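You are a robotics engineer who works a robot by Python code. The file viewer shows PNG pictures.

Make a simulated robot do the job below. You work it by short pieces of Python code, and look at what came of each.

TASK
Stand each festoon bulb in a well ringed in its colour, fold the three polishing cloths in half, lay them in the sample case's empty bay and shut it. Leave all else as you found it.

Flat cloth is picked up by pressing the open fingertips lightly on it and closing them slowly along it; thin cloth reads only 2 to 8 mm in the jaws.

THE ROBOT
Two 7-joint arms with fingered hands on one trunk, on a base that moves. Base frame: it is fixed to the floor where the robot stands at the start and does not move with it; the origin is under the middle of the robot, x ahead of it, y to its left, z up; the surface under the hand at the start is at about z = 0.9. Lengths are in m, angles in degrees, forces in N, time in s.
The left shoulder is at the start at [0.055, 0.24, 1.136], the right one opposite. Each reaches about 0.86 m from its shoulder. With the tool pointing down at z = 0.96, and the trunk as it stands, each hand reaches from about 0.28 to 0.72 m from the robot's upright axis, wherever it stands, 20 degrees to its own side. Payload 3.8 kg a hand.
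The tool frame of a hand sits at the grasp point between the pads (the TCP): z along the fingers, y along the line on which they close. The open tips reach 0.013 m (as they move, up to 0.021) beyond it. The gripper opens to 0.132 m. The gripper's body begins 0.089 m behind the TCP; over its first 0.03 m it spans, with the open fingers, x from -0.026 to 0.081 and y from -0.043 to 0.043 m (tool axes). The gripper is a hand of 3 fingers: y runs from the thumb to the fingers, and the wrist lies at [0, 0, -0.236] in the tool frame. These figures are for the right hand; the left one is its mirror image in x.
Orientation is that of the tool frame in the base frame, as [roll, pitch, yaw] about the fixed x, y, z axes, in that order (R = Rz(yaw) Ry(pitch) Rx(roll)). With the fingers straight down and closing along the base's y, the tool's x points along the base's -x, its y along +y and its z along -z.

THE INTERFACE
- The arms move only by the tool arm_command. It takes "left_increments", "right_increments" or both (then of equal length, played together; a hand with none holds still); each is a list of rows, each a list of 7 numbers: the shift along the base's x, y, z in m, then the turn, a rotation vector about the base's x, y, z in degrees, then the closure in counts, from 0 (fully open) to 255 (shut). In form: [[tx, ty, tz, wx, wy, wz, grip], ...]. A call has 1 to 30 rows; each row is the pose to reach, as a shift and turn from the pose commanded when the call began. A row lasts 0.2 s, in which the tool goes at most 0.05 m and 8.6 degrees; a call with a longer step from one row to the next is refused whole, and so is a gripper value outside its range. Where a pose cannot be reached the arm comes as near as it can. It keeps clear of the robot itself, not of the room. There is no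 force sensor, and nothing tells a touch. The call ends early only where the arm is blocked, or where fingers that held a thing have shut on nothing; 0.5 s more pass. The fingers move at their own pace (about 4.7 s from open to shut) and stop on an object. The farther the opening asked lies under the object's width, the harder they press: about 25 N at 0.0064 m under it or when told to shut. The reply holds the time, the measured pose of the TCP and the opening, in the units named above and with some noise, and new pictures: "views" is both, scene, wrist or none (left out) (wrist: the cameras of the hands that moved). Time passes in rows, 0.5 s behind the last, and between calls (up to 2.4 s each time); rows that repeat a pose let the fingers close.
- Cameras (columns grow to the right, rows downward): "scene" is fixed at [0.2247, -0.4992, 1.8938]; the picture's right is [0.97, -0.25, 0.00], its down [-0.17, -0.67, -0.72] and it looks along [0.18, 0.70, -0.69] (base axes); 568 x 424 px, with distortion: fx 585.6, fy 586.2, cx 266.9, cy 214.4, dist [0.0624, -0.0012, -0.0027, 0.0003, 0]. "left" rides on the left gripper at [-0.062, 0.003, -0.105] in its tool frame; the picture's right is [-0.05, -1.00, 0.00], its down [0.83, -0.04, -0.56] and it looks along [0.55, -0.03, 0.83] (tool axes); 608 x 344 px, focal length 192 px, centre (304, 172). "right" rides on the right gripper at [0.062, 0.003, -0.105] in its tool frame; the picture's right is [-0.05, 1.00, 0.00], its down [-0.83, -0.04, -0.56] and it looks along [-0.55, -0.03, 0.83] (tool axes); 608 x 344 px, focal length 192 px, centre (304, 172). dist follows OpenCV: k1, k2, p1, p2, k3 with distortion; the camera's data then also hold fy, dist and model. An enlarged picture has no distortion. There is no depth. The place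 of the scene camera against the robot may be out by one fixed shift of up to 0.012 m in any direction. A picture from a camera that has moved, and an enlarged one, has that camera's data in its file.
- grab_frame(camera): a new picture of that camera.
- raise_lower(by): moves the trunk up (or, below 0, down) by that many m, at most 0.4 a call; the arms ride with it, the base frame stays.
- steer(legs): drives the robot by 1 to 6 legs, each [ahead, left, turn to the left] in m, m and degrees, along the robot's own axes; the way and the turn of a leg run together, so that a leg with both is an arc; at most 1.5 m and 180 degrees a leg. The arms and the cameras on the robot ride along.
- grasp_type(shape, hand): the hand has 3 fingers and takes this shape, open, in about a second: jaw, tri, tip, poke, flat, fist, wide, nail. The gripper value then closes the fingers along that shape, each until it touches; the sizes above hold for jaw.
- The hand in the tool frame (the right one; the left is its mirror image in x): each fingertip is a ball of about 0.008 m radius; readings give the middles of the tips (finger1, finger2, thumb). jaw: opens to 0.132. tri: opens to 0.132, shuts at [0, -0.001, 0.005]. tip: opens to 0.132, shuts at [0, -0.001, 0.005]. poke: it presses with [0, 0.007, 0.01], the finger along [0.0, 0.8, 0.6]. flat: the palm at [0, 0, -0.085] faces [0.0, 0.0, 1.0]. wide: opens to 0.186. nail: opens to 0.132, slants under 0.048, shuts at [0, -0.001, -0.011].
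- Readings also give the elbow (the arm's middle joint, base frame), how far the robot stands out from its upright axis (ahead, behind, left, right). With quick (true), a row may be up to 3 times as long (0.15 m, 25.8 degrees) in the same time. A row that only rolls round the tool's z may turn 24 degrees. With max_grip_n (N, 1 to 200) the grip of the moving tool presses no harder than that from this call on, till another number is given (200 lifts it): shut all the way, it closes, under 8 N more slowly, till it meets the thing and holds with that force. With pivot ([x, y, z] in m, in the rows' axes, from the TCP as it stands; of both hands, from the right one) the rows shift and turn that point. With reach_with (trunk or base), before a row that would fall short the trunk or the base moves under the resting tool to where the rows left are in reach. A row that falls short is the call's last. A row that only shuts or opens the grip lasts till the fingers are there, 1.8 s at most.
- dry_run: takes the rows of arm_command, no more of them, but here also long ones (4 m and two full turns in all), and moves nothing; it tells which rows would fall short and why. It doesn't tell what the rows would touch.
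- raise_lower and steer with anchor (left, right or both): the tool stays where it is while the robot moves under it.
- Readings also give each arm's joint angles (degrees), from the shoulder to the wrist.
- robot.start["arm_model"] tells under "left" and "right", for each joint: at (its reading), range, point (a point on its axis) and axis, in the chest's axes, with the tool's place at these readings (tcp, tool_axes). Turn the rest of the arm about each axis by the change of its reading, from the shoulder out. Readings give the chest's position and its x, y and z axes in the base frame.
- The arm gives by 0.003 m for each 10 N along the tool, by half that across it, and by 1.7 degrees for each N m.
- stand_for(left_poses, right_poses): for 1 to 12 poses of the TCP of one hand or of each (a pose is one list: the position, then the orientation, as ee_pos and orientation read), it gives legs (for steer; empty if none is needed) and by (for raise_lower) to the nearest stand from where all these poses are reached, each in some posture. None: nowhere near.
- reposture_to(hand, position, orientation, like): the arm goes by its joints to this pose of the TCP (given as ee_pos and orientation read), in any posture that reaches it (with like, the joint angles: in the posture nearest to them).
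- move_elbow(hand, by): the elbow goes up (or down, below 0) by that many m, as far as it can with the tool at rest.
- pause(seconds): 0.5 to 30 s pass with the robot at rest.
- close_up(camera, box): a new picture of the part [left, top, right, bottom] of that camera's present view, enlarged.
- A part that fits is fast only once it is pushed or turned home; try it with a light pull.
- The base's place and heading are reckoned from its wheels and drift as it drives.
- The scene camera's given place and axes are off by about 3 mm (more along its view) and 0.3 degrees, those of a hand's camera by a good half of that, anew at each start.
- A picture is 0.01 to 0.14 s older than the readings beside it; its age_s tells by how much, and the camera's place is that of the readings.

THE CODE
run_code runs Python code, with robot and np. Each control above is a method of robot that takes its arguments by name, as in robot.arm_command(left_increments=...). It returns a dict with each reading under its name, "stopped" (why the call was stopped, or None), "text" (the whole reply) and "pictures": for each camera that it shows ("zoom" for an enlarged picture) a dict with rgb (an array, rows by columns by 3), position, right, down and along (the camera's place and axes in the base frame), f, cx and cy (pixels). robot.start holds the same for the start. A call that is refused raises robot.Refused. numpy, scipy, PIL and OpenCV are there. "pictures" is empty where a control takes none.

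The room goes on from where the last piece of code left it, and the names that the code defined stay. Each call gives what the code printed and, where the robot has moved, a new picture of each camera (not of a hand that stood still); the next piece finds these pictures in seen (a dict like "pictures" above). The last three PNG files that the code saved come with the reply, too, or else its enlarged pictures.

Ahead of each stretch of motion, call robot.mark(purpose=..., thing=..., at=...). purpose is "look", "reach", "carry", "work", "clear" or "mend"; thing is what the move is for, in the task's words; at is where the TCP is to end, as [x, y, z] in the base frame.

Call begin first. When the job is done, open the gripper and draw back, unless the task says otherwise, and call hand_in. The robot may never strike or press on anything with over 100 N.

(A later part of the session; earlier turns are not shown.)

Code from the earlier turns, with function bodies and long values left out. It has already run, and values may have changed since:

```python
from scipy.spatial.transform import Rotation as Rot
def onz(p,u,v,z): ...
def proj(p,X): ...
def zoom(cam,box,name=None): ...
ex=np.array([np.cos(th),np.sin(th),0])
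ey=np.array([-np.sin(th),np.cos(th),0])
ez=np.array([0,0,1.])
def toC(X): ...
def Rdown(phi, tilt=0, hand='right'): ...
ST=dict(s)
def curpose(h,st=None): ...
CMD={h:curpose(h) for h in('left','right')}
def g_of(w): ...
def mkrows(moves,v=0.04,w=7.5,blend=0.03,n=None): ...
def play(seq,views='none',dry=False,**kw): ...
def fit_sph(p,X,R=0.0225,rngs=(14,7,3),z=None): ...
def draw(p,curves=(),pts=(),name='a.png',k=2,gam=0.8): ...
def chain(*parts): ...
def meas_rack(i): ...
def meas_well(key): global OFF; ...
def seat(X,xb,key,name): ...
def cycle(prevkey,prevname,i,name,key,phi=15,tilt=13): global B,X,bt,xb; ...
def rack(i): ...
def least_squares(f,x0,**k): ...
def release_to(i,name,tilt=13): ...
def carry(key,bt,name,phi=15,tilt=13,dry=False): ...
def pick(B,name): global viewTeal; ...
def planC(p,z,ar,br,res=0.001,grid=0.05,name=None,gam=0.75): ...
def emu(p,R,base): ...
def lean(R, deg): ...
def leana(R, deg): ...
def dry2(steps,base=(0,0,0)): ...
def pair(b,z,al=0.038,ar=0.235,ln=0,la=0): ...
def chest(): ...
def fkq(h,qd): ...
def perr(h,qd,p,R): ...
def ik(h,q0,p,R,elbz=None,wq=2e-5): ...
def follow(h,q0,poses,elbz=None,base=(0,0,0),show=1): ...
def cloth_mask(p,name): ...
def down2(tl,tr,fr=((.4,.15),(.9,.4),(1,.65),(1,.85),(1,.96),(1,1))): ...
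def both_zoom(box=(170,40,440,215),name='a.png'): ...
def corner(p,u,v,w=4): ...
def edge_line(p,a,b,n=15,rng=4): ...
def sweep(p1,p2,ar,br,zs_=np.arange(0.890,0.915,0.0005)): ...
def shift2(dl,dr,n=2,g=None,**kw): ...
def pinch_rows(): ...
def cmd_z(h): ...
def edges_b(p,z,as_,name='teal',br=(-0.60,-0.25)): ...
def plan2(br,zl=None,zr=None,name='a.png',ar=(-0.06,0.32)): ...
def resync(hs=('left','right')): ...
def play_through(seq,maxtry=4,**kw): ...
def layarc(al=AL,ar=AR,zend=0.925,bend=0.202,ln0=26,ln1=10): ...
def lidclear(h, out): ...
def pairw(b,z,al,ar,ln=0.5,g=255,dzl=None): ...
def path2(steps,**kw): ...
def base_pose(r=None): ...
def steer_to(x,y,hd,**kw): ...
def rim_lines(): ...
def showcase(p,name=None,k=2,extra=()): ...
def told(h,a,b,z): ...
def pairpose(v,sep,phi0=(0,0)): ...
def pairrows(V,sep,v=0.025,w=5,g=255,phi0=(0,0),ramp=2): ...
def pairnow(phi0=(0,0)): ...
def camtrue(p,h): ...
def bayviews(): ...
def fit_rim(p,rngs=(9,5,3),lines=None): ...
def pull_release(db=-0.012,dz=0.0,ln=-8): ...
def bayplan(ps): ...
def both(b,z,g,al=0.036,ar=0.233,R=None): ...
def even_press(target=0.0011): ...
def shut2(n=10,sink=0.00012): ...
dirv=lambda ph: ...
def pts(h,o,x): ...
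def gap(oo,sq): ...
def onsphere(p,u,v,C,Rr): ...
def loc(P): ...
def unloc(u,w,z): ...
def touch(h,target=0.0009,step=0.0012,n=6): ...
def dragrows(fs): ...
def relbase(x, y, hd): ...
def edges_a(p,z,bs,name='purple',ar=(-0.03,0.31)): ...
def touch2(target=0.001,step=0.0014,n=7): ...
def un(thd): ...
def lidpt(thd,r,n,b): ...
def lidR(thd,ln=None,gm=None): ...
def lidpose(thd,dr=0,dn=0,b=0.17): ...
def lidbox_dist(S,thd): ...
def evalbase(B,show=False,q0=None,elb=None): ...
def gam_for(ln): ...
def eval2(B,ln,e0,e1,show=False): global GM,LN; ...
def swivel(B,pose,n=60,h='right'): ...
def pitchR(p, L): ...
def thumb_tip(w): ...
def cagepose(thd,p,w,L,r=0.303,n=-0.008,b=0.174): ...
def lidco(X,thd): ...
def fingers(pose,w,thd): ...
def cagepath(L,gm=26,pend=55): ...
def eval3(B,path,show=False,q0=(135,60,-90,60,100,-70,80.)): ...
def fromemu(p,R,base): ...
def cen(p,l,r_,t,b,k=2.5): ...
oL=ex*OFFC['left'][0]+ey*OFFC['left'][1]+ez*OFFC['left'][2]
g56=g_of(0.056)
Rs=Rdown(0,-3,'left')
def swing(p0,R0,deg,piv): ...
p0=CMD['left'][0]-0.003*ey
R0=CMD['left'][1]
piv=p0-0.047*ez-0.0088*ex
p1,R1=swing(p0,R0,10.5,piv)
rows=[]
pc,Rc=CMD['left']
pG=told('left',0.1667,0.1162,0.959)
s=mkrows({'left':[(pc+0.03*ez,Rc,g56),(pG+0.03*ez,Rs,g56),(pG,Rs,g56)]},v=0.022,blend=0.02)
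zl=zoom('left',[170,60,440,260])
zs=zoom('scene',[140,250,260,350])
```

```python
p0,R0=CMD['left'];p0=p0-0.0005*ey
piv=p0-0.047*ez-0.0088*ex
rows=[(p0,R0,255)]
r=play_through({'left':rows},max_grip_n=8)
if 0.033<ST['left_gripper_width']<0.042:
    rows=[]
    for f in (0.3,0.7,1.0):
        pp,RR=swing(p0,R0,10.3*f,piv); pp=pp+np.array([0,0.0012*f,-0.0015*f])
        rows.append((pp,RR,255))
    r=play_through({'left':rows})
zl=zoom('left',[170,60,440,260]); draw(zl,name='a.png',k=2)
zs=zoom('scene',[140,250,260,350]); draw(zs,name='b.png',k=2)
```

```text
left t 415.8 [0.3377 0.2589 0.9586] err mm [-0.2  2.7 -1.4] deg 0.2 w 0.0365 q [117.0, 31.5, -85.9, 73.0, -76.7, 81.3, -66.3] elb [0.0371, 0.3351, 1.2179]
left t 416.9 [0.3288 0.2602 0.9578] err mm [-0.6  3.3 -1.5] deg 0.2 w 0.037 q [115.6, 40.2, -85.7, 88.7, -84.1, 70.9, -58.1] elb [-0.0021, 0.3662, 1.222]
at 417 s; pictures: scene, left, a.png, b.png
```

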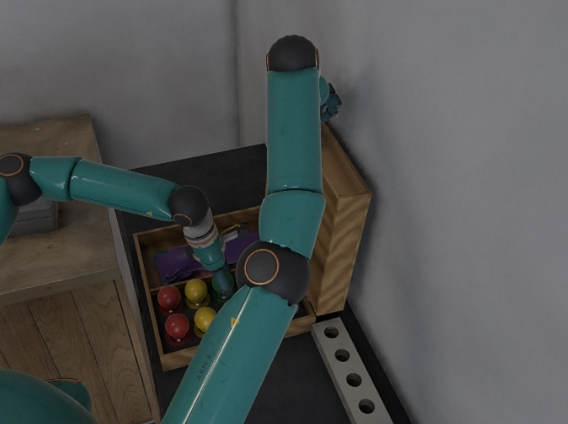

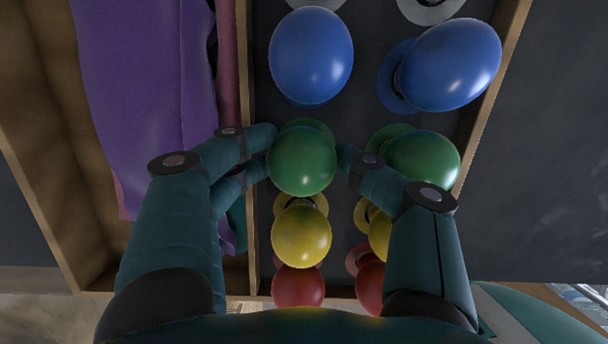

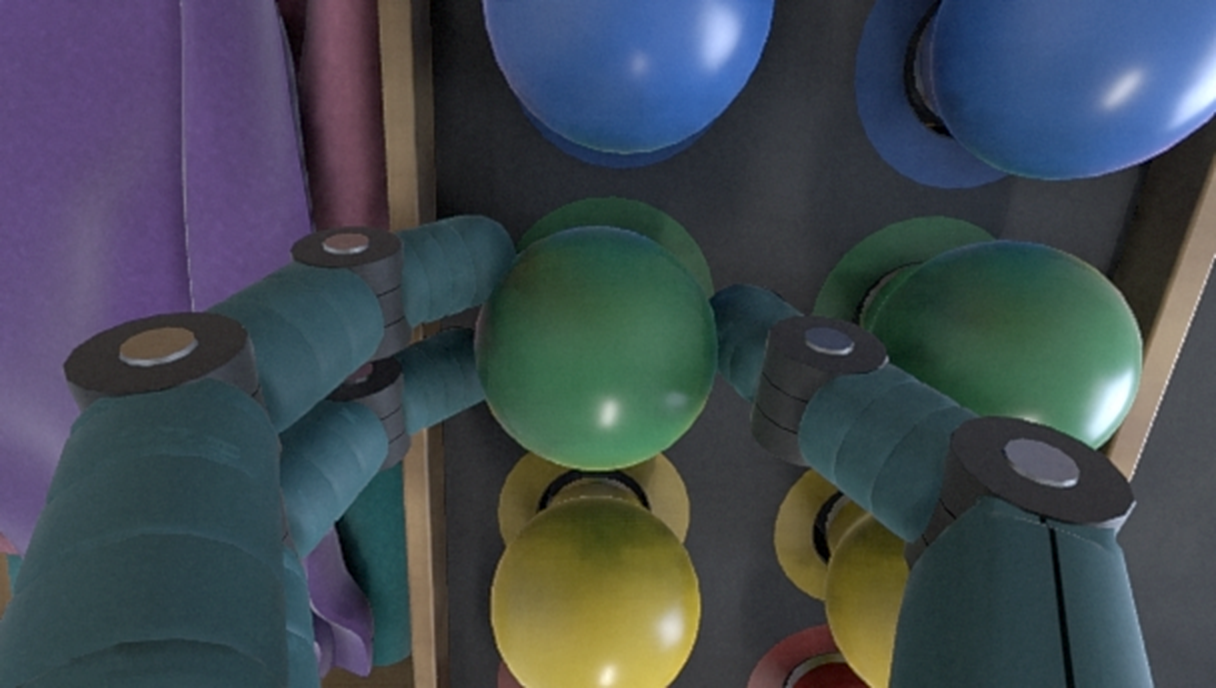

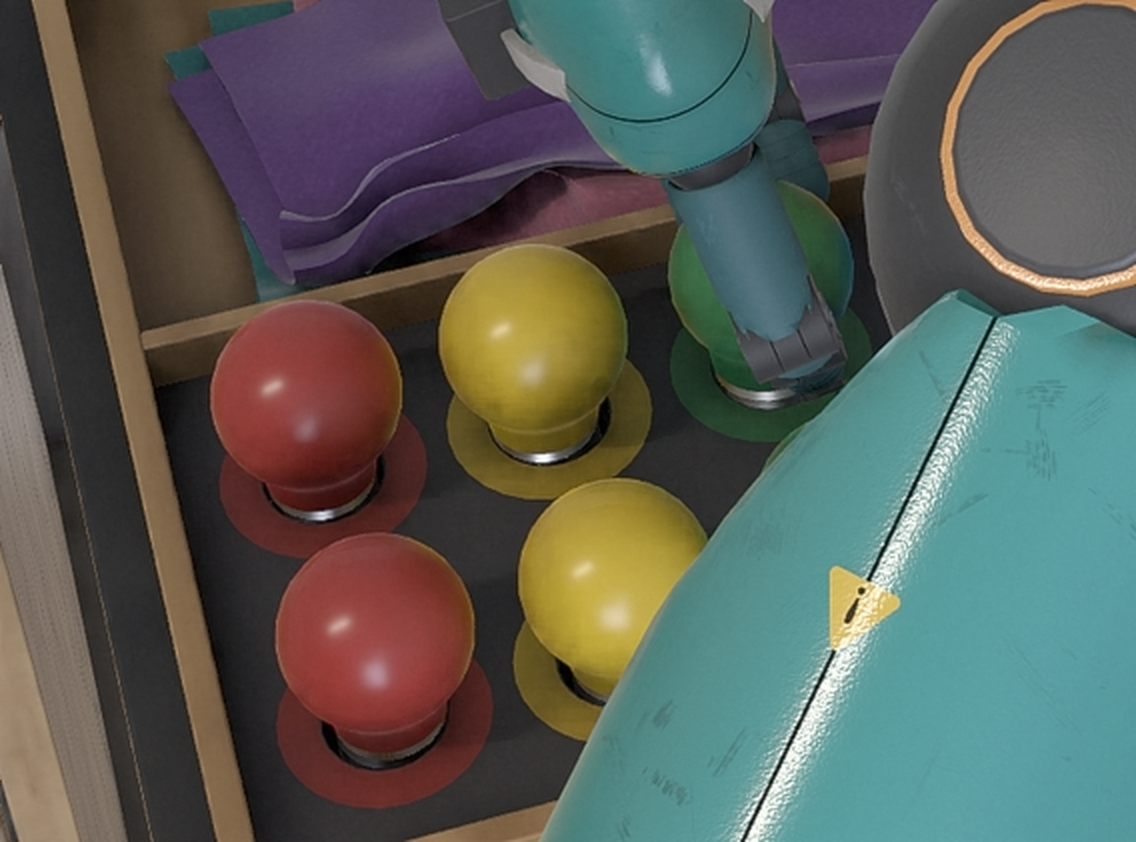

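```python
pc,Rc=CMD['left']
robot.mark(purpose='clear',thing='festoon bulbs',at=list(map(float,told('left',-0.24,0.30,1.13))))
r=play_through({'left':[(pc,Rc,g56)]})
s=mkrows({'left':[(pc+0.04*ez,Rc,g56),(told('left',0.11,0.15,1.07),Rdown(8,-17,'left'),g56)]},v=0.035,blend=0.03)
print(len(s['left']))
r=play_through(s)
zl=zoom('left',[90,0,500,232]); draw(zl,name='a.png',k=2)
zs=zoom('scene',[120,200,330,380]); draw(zs,name='b.png',k=2)
```

```text
left t 418.0 [0.3288 0.2601 0.9576] err mm [-0.6  3.2 -1.7] deg 0.2 w 0.0548 q [115.6, 40.1, -85.7, 88.6, -84.0, 70.9, -58.2] elb [-0.001, 0.3649, 1.2221]
6
left t 419.7 [0.2795 0.29   1.0703] err mm [ 0.3  3.  -0.7] deg 0.2 w 0.055 q [123.0, 53.5, -79.9, 97.7, -79.1, 78.2, -51.5] elb [-0.067, 0.3839, 1.276]
at 420 s; pictures: scene, left, a.png, b.png
```

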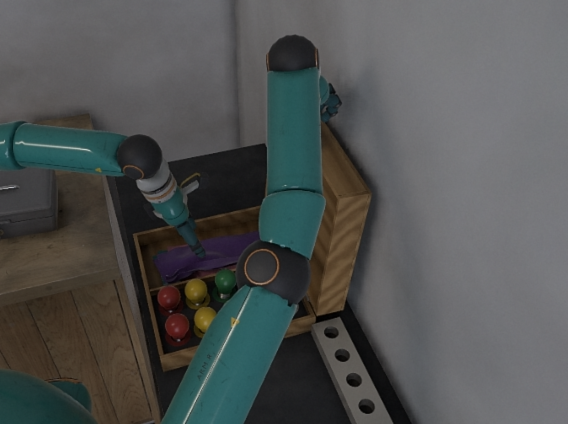

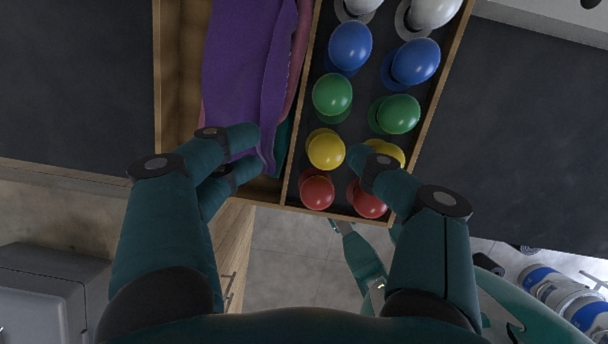

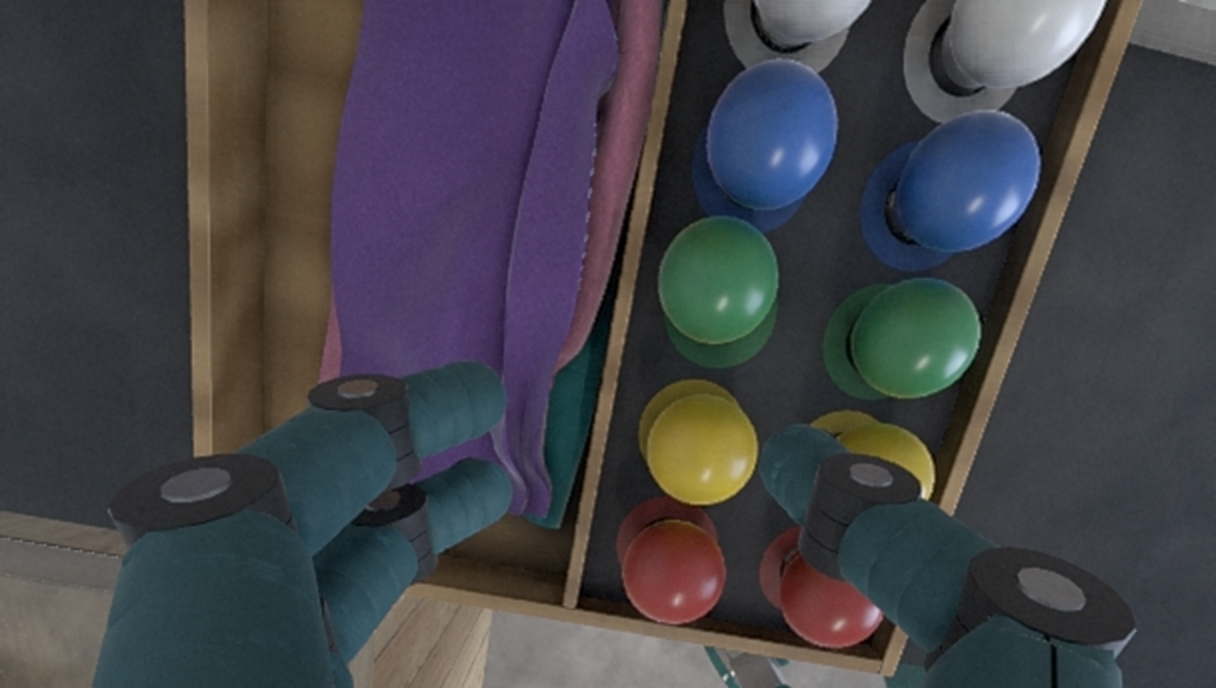

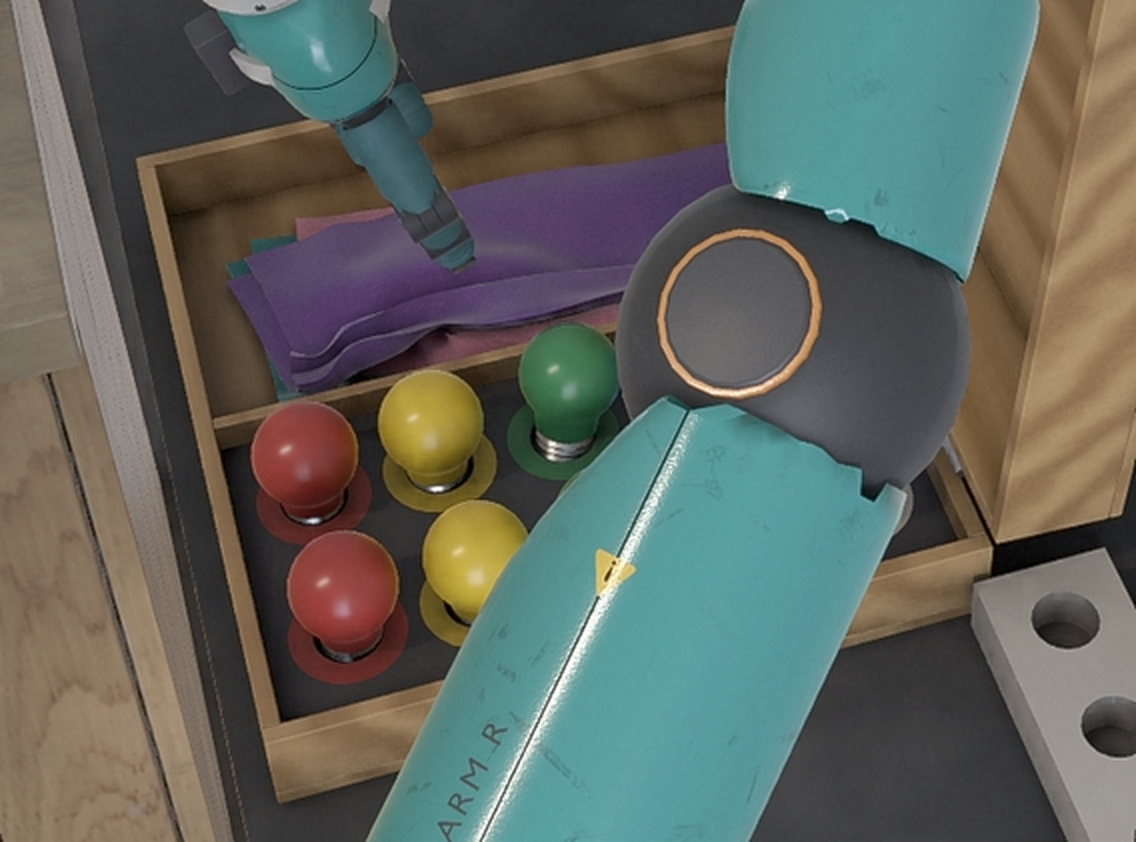

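```python
out={}
for n,bl,bs in (('r2',(622,725,519,623),(251,358,402,508)),('y2',(647,758,393,505),(378,484,370,476)),('g2',(658,779,216,343),(519,622,322,427)),('b2',(707,837,59,210),None),('g1',(850,980,278,397),None),('b1',(896,1040,110,251),None)):
    o,d=cen(zl,*bl,k=2);X=o+d*(0.956-o[2])/d[2]
    X1,E,nn=fit_sph(zl,X)
    s_=''
    if bs:
        o2,d2=cen(zs,*bs,k=2)
        A=np.c_[d,-d2];t=np.linalg.lstsq(A,o2-(o+oL),rcond=None)[0]
        s_=(toC(o+oL+d*t[0]).round(4),toC(o2+d2*t[1]).round(4))
    print(n,toC(X+oL).round(4),toC(X1+oL).round(4),nn,s_)
zs2=zoom('scene',[200,255,260,305]); draw(zs2,name='b.png',k=2)
zl2=zoom('left',[280,20,440,140]); draw(zl2,name='a.png',k=2)
```

```text
r2 [0.0465 0.1226 0.955 ] [0.0475 0.123  0.9583] (69, 88) (array([0.0452, 0.122 , 0.9516]), array([0.0412, 0.1238, 0.9529]))
y2 [0.1014 0.1218 0.955 ] [0.1018 0.1225 0.9574] (81, 88) (array([0.1013, 0.1217, 0.9539]), array([0.0967, 0.1229, 0.9544]))
g2 [0.1657 0.13   0.955 ] [0.1656 0.1304 0.9561] (89, 90) (array([0.1656, 0.1301, 0.9552]), array([0.1611, 0.1303, 0.9546]))
b2 [0.2156 0.1222 0.955 ] [0.2152 0.1227 0.9568] (77, 82) 
g1 [0.1594 0.0499 0.955 ] [0.1594 0.0506 0.9571] (83, 90) 
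b1 [0.215  0.0486 0.955 ] [0.2145 0.0493 0.9566] (62, 84)
at 420 s; pictures: b.png, a.png
```

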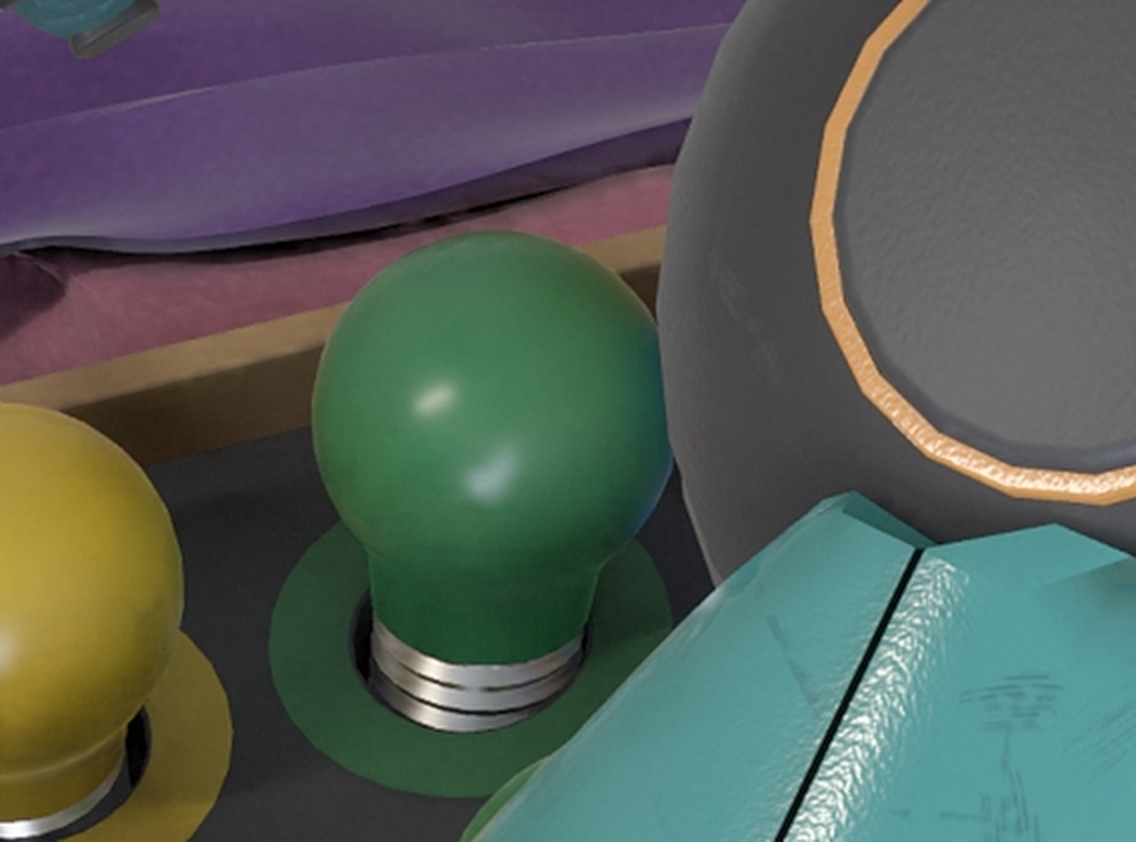

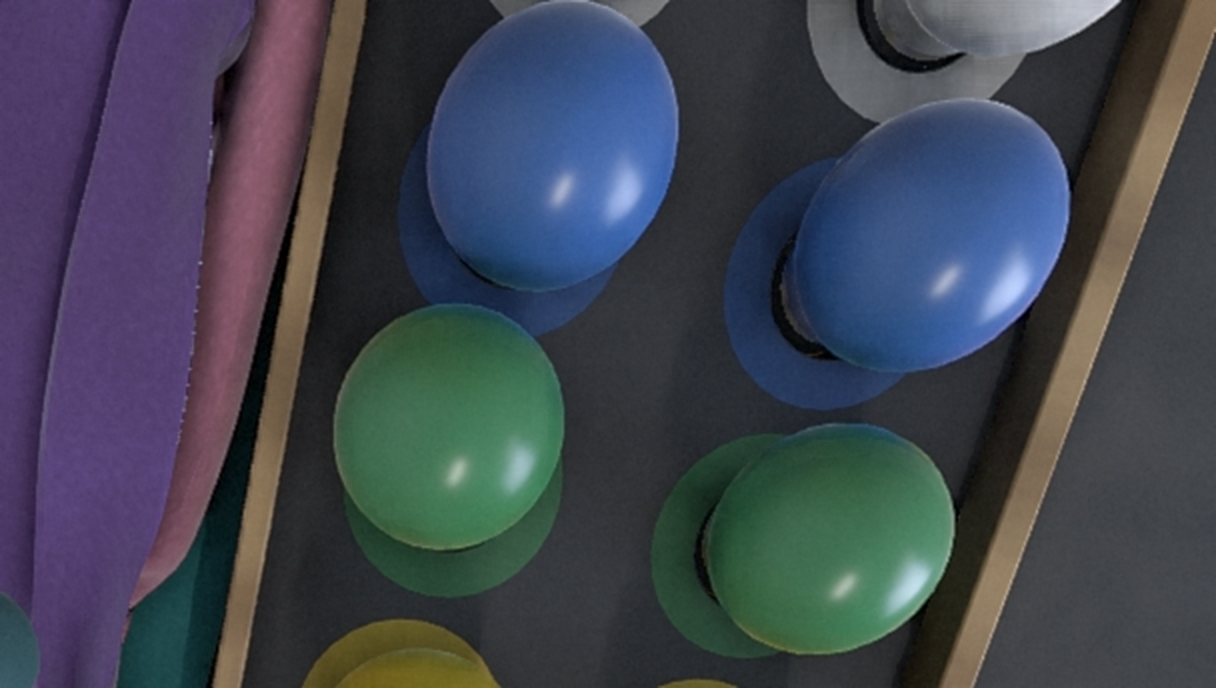

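```python
from scipy.ndimage import map_coordinates
def ringpts(p,C,R,n=120,rg=10):
    # outer edge of a coloured ring on dark foam: keep only samples whose outside is dark grey and whose inside is coloured
    I=np.asarray(p['rgb']).astype(float);E=[]
    for t in np.linspace(0,2*np.pi,n,endpoint=False):
        dv=np.cos(t)*ex+np.sin(t)*ey
        u0=np.array(proj(p,np.array([C+dv*R])))[0];u1=np.array(proj(p,np.array([C+dv*(R+0.001)])))[0]
        nn_=(u1-u0)/np.linalg.norm(u1-u0);s=np.arange(-rg,rg+.01,.25);UV=u0+s[:,None]*nn_
        if UV.min()<1 or UV[:,0].max()>I.shape[1]-2 or UV[:,1].max()>I.shape[0]-2: continue
        V=np.stack([map_coordinates(I[...,c],[UV[:,1],UV[:,0]],order=1) for c in range(3)],1)
        sat=V.max(1)-V.min(1)
        if sat[-6:].mean()>13 or V[-6:].mean()>85 or sat[:6].mean()<18: continue
        mid=(sat[-6:].mean()+sat[:6].mean())/2
        k=np.where(sat>mid)[0].max()
        if k>=len(s)-1: continue
        f=(sat[k]-mid)/(sat[k]-sat[k+1]);E.append(UV[k]+f*(UV[k+1]-UV[k]))
    return np.array(E)
def ringfit(p,C,R=0.0255,fitR=True,rg=8):
    C=np.array(C,float)
    for it in range(2):
        E=ringpts(p,C,R,rg=rg if it==0 else 4)
        P=np.array([onz(p,u,v,C[2]) for u,v in E])
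        x=least_squares(lambda x:np.r_[np.linalg.norm(P[:,:2]-x[:2],axis=1)-x[2],(0 if fitR else 50)*(x[2]-R)],[C[0],C[1],R],loss='cauchy',f_scale=0.0002,x_scale=0.001).x
        C[:2]=x[:2];R=x[2]
    e=np.abs(np.linalg.norm(P[:,:2]-C[:2],axis=1)-R)
    return C,R,E[e<0.0004],(int((e<0.0004).sum()),len(e))
cs=[]
for z in (0.919,0.922):
  for n,(a,b) in dict(r2=(0.046,0.1225),y2=(0.102,0.1225),g2=(0.158,0.1225),b2=(0.2145,0.1225),g1=(0.158,0.049),b1=(0.2145,0.049)).items():
    try:
        C,R_,E,nn=ringfit(zl,told('left',a,b,z),R=0.0245)
        print(z,n,toC(C+oL).round(4),round(R_,4),nn);cs.append(E)
    except Exception as e: print(n,e)
draw(zl,curves=cs,name='a.png',k=2)
```

```text
0.919 r2 [0.0452 0.1228 0.919 ] 0.0253 (43, 53)
0.919 y2 [0.1023 0.1223 0.919 ] 0.0252 (62, 68)
0.919 g2 [0.1589 0.1217 0.919 ] 0.0252 (60, 72)
0.919 b2 [0.2158 0.1211 0.919 ] 0.0254 (42, 50)
0.919 g1 [0.1582 0.0477 0.919 ] 0.0251 (67, 74)
0.919 b1 [0.2151 0.0472 0.919 ] 0.0254 (69, 70)
0.922 r2 [0.0462 0.1231 0.922 ] 0.0252 (44, 53)
0.922 y2 [0.1027 0.1227 0.922 ] 0.0249 (62, 68)
0.922 g2 [0.1586 0.1221 0.922 ] 0.0249 (61, 73)
0.922 b2 [0.215  0.1216 0.922 ] 0.0251 (43, 50)
0.922 g1 [0.158  0.0489 0.922 ] 0.0249 (68, 74)
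0.922 b1 [0.2142 0.0484 0.922 ] 0.0251 (69, 70)
at 420 s; pictures: a.png
```

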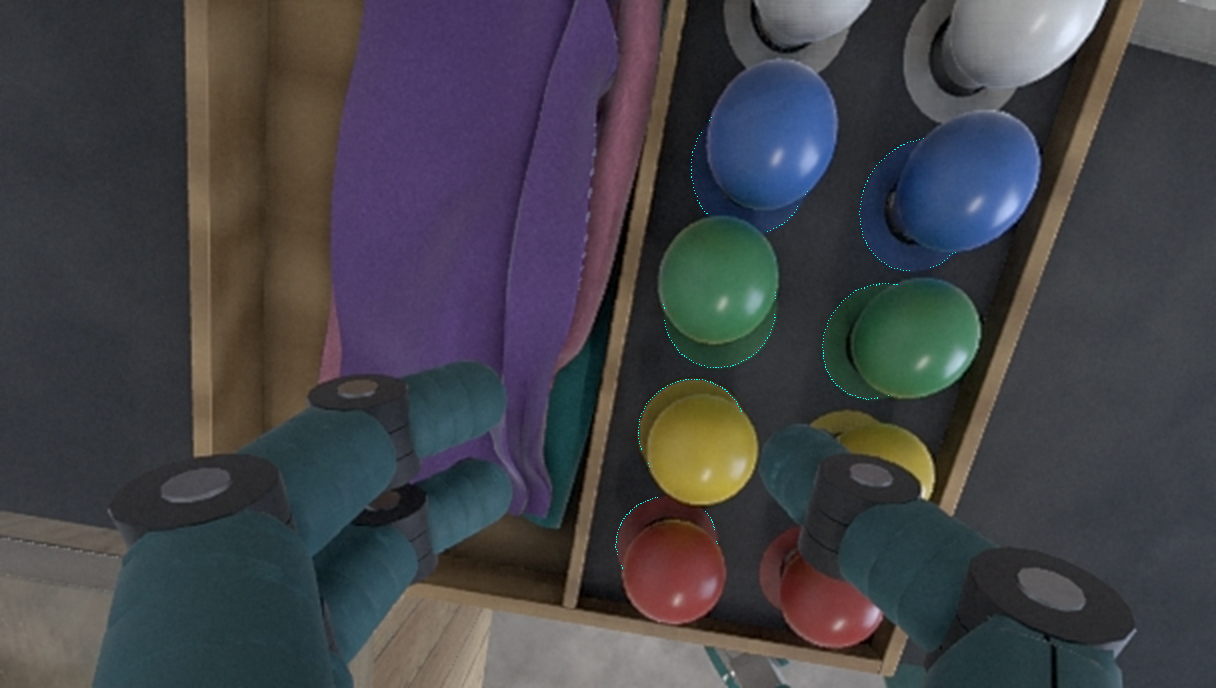

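```python
off=np.array([0,0.003,-0.001])
Gc=told('left',0.1652,0.1293,0.955); Wc=told('left',0.1582,0.1211,0.955)
dv=(Gc-Wc);dv[2]=0;dv/=np.linalg.norm(dv);axs=np.cross(ez,dv)
Qf=lambda d:Rot.from_rotvec(np.radians(d)*axs).as_matrix()
Rend=Rdown(0,-1,'left');Rg=Qf(11)@Rend
print(Rg[:,2].round(3))
pg=Gc-Rg@np.array([0,0.0005,0.0055])-off
s=mkrows({'left':[(pg-Rg[:,2]*0.05,Rg,g56),(pg,Rg,g56)]},v=0.03,blend=0.02)
play(s,dry=True)
print(toC(pg+oL-0.236*Rg[:,2]).round(3),toC(np.array(ST['right_elbow'])).round(3))
```

```text
[-0.098 -0.151 -0.984]
7 rows: every row is in reach
left fingertips at the last pose, as now bent (base frame): [[0.345, 0.304, 0.95], [0.321, 0.304, 0.952], [0.338, 0.233, 0.963]]
[0.191 0.161 1.194] [ 0.152 -0.191  1.338]
at 420 s; pictures: scene
```

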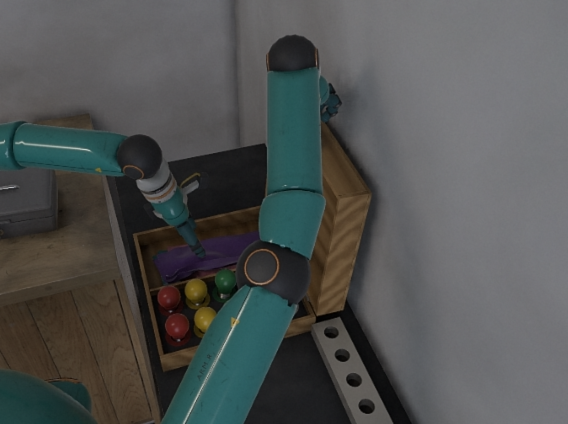

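```python
robot.mark(purpose='mend',thing='leaning green festoon bulb',at=list(map(float,Wc)))
Rg=lean(Rdown(0,6,'left'),-5)
print(Rg[:,2].round(3))
g54=g_of(0.055)
pg=Gc-Rg@np.array([0,0.0005,0.0055])-off
s=mkrows({'left':[(pg-Rg[:,2]*0.055,Rg,g56),(pg,Rg,g56)]},v=0.028,blend=0.02)
r=play_through(s)
zl=zoom('left',[170,60,440,260])
p,R=curpose('left')
X1,E,nn=fit_sph(zl,p+R@np.array([0,0,0.0055]),rngs=(16,8,3))
print(toC(X1+oL).round(4),nn,'tool',(R.T@(X1-p)).round(4))
draw(zl,curves=[E],name='a.png',k=2)
```

```text
[-0.099 -0.093 -0.991]
left t 421.5 [0.3356 0.2697 0.9615] err mm [-0.6  3.  -1. ] deg 0.4 w 0.055 q [115.7, 24.8, -83.9, 54.9, -71.0, 92.7, -77.9] elb [0.062, 0.311, 1.2009]
[0.1638 0.1286 0.9515] (88, 90) tool [0.0004 0.0001 0.0091]
at 421 s; pictures: scene, left, a.png
```

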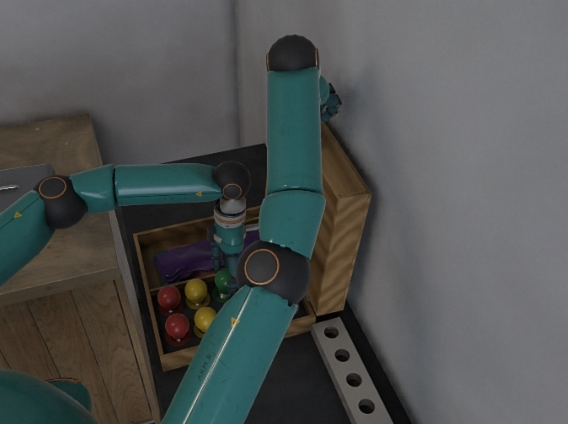

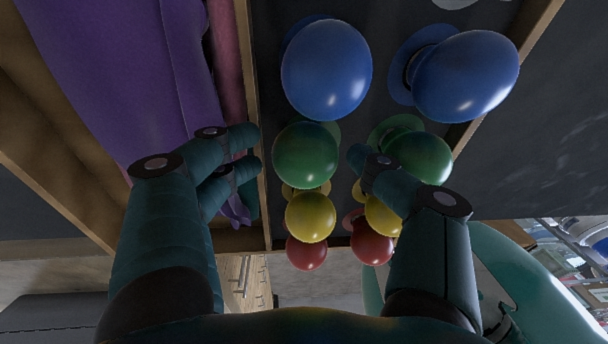

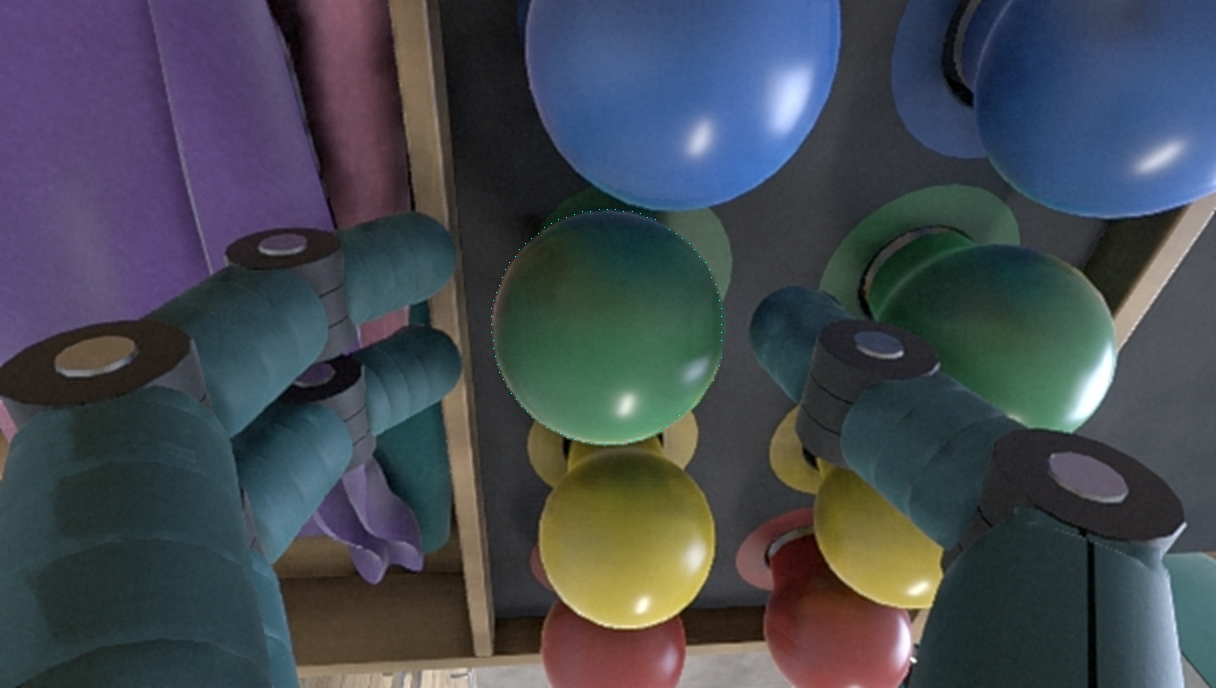

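```python
p0,R0=CMD['left'];p0=p0+R0[:,2]*0.0015
r=play_through({'left':[(p0,R0,g_of(0.047)),(p0,R0,255)]},max_grip_n=8)
G0=p0+R0@np.array([0,0.0005,0.006])
if 0.033<ST['left_gripper_width']<0.042:
    rows=[]
    for f in (0.25,0.6,0.9,1.0):
        Q=Qf(-12.5*f);Gt=G0+f*(-0.007*ex-0.0082*ey)+ez*0.0006*np.sin(f*np.pi*0.85)
        rows.append((Gt+Q@(p0-G0),Q@R0,255))
    r=play_through({'left':rows})
def check_g():
    zl=zoom('left',[170,60,440,260]);p,R=curpose('left')
    X1,E,nn=fit_sph(zl,p+R@np.array([0,0.0005,0.006]),rngs=(12,6,3));cs=[E]
    print('globe',toC(X1+oL).round(4),nn,'tool',(R.T@(X1-p)).round(4))
    for n,(a,b) in dict(g2=(0.158,0.1205),y2=(0.102,0.121),g1=(0.158,0.047),b1=(0.214,0.047)).items():
      for dz in (0.0335,):
        try:
            C,R_,E,nn=ringfit(zl,told('left',a,b,toC(X1+oL)[2]-dz),R=0.025,fitR=False,rg=12)
            print(n,toC(C+oL).round(4),round(R_,4),nn);cs.append(E)
        except Exception as e: print(n,e)
    draw(zl,curves=cs,name='a.png',k=2)
    zs=zoom('scene',[140,250,260,350]); draw(zs,name='b.png',k=2)
    return zl,zs
zl,zs=check_g()
```

```text
left t 423.4 [0.336  0.2694 0.9599] err mm [-0.   2.8 -1.1] deg 0.4 w 0.0365 q [115.6, 24.8, -83.9, 54.9, -71.1, 92.5, -77.8] elb [0.0619, 0.3109, 1.2]
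left t 424.7 [0.329  0.2597 0.9612] err mm [ 0.2  2.8 -0. ] deg 0.2 w 0.037 q [119.4, 31.3, -88.4, 76.0, -78.5, 82.3, -62.9] elb [0.0379, 0.3301, 1.2291]
globe [0.1571 0.121  0.954 ] (74, 83) tool [0.0012 0.0007 0.0063]
g2 [0.1571 0.1204 0.9205] 0.025 (53, 53)
y2 [0.101  0.1212 0.9205] 0.025 (23, 41)
g1 [0.1562 0.0468 0.9205] 0.025 (44, 44)
b1 [0.2125 0.0463 0.9205] 0.025 (37, 37)
at 425 s; pictures: scene, left, a.png, b.png
```

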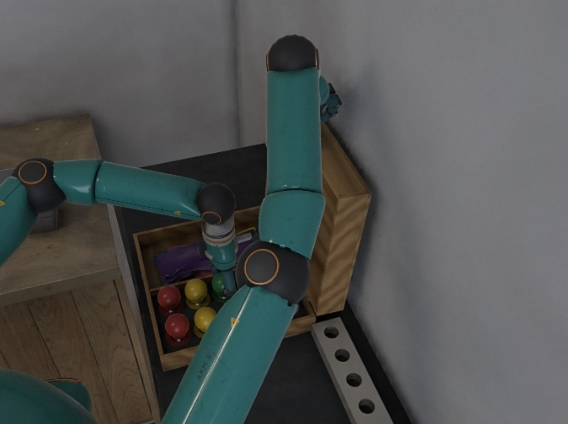

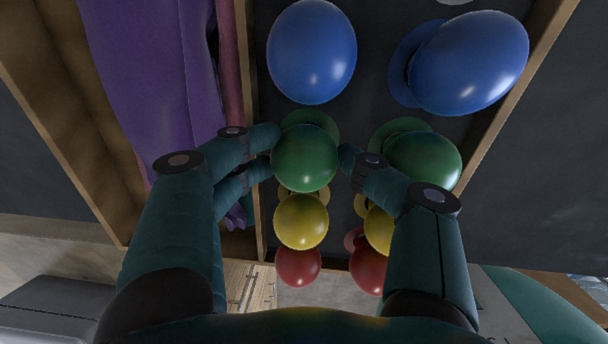

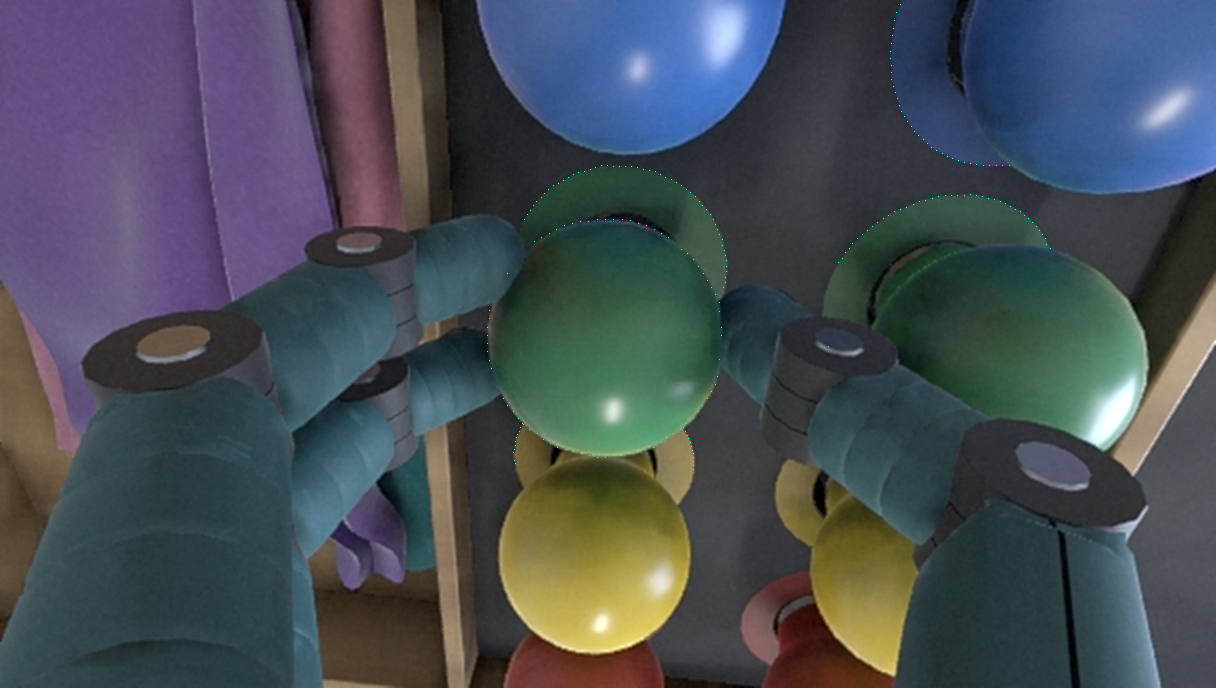

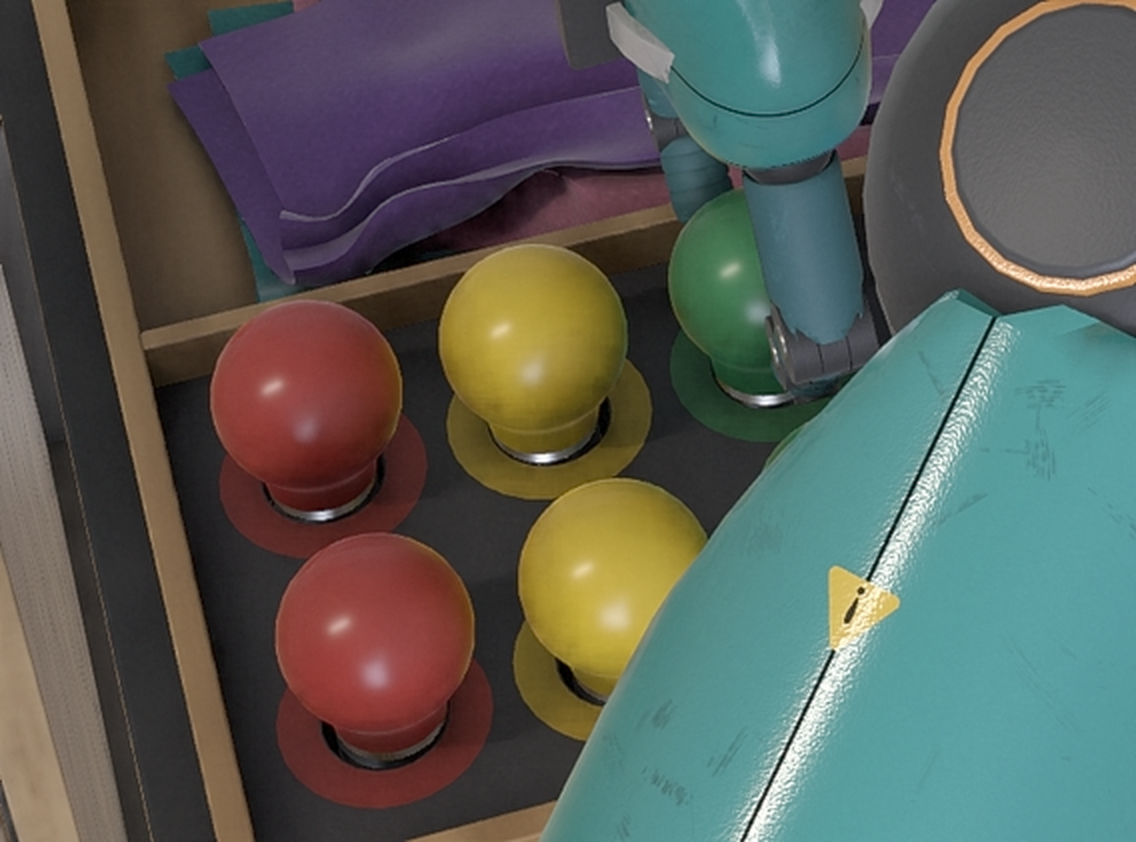

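```python
pc,Rc=CMD['left'];pc=pc-0.0006*ex-0.0011*ey
robot.mark(purpose='clear',thing='festoon bulbs',at=list(map(float,told('left',-0.24,0.30,1.13))))
r=play_through({'left':[(pc,Rc,255),(pc,Rc,g56)]})
zl,zs=check_g()
```

```text
left t 426.0 [0.3282 0.2586 0.96  ] err mm [-0.   2.8 -1.2] deg 0.2 w 0.0548 q [119.3, 31.2, -88.4, 76.0, -78.4, 82.4, -62.8] elb [0.0391, 0.3301, 1.2289]
globe [0.1564 0.1188 0.9538] (83, 90) tool [ 0.0009 -0.0003  0.0051]
g2 [0.1571 0.1203 0.9203] 0.025 (58, 60)
y2 [0.1001 0.1213 0.9203] 0.025 (18, 40)
g1 [0.1563 0.0466 0.9203] 0.025 (40, 40)
b1 [0.2126 0.0462 0.9203] 0.025 (36, 36)
at 426 s; pictures: scene, left, a.png, b.png
```

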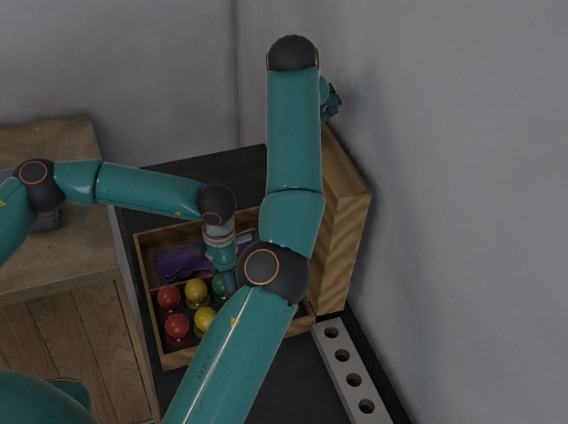

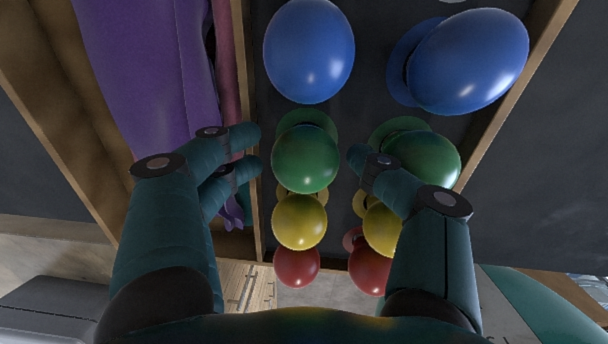

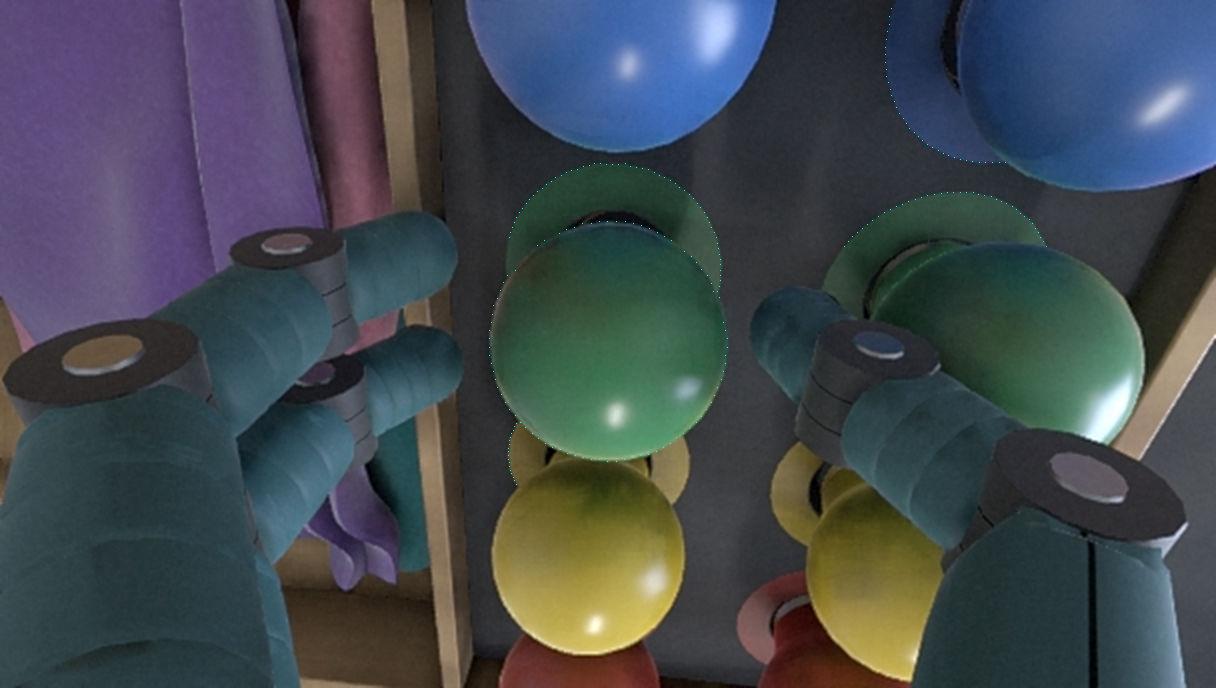

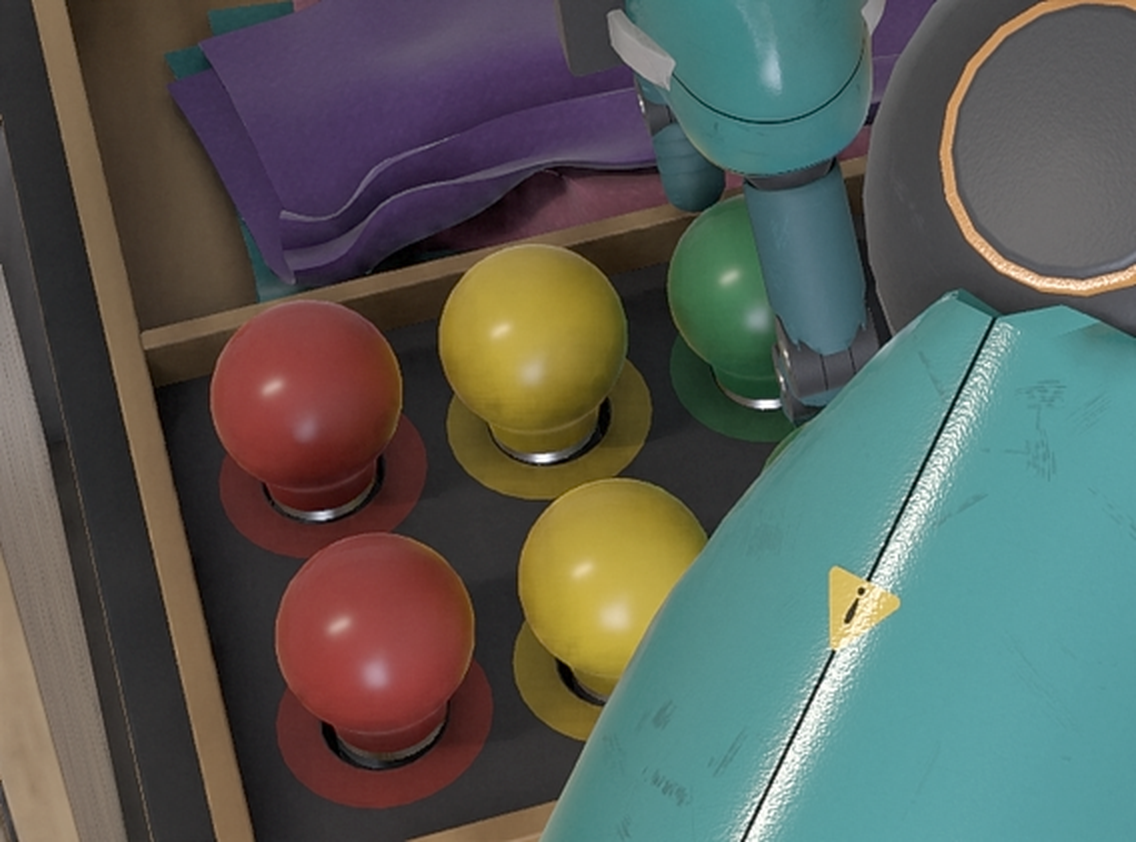

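```python
pc,Rc=CMD['left']
park=(told('left',-0.22,0.31,1.13),Rdown(55,-25,'left'),g56)
s=mkrows({'left':[(pc+0.07*ez,Rc,g56),(told('left',0.08,0.17,1.09),Rdown(12,-15,'left'),g56),park]},v=0.042,w=7.5,blend=0.03)
play(s,dry=True)
for x in s['left']: print(toC(x[0]+oL).round(3))
pr=robot.grab_frame(camera='right')['pictures']['right'];draw(pr,name='a.png',k=2)
```

```text
14 rows: every row is in reach
left fingertips at the last pose, as now bent (base frame): [[-0.083, 0.459, 1.13], [-0.094, 0.44, 1.12], [-0.027, 0.412, 1.126]]
[0.157 0.116 0.974]
[0.156 0.116 1.011]
[0.138 0.129 1.045]
[0.11  0.149 1.066]
[0.081 0.168 1.086]
[0.045 0.186 1.095]
[0.008 0.204 1.1  ]
[-0.028  0.22   1.104]
[-0.065  0.238  1.109]
[-0.101  0.255  1.114]
[-0.139  0.272  1.119]
[-0.175  0.289  1.124]
[-0.208  0.304  1.128]
[-0.22  0.31  1.13]
at 426 s; pictures: scene, a.png
```

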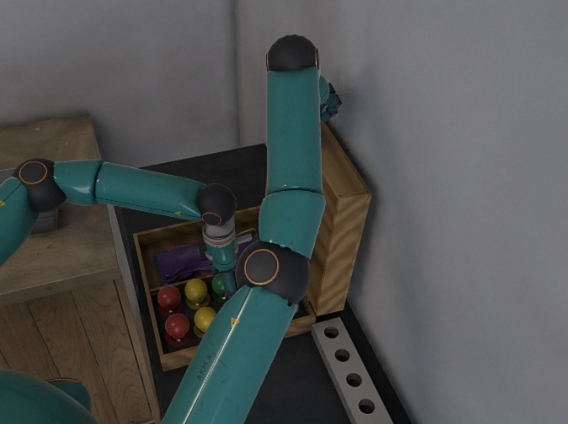

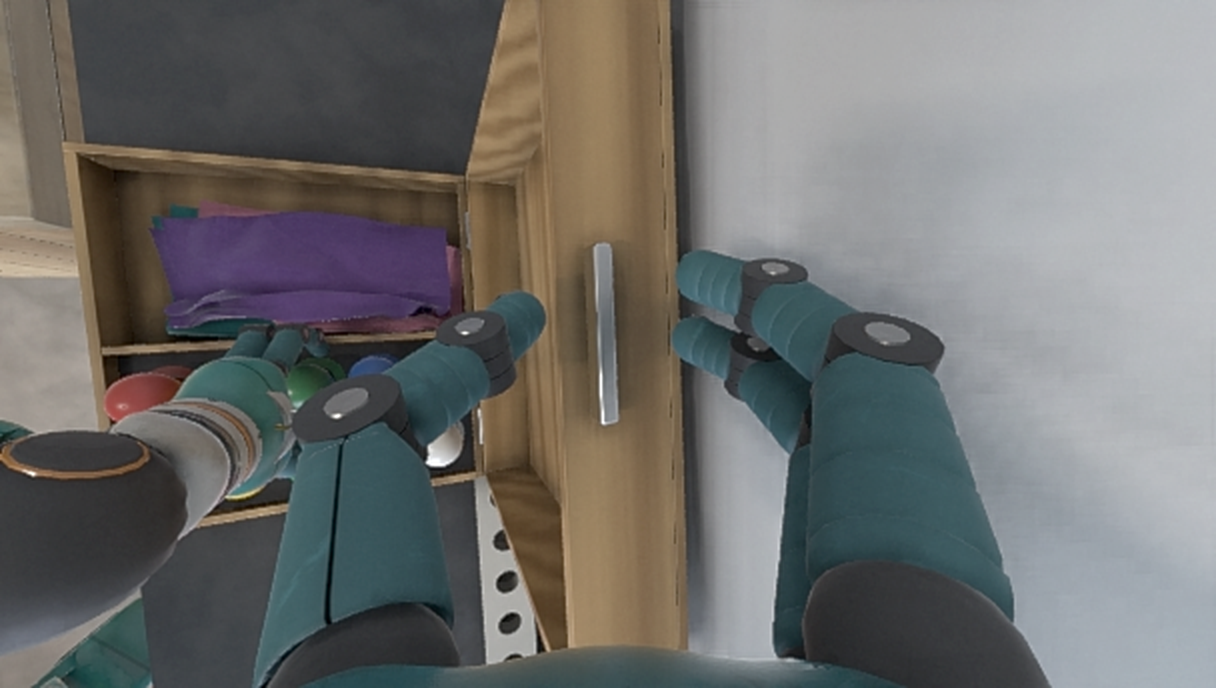

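```python
r=play_through(s)
pl=robot.grab_frame(camera='left')['pictures']['left'];draw(pl,name='a.png',k=2)
zs=zoom('scene',[120,200,330,380]); draw(zs,name='b.png',k=2)
zt=zoom('right',[190,60,420,230]); draw(zt,name='c.png',k=2)
```

```text
left t 429.2 [-0.0603  0.4292  1.1296] err mm [-0.4  2.5 -1.4] deg 0.3 w 0.0552 q [128.3, 115.6, -77.0, 131.2, -77.7, 92.3, -32.5] elb [-0.3958, 0.333, 1.25]
at 429 s; pictures: scene, left, a.png, b.png, c.png
```

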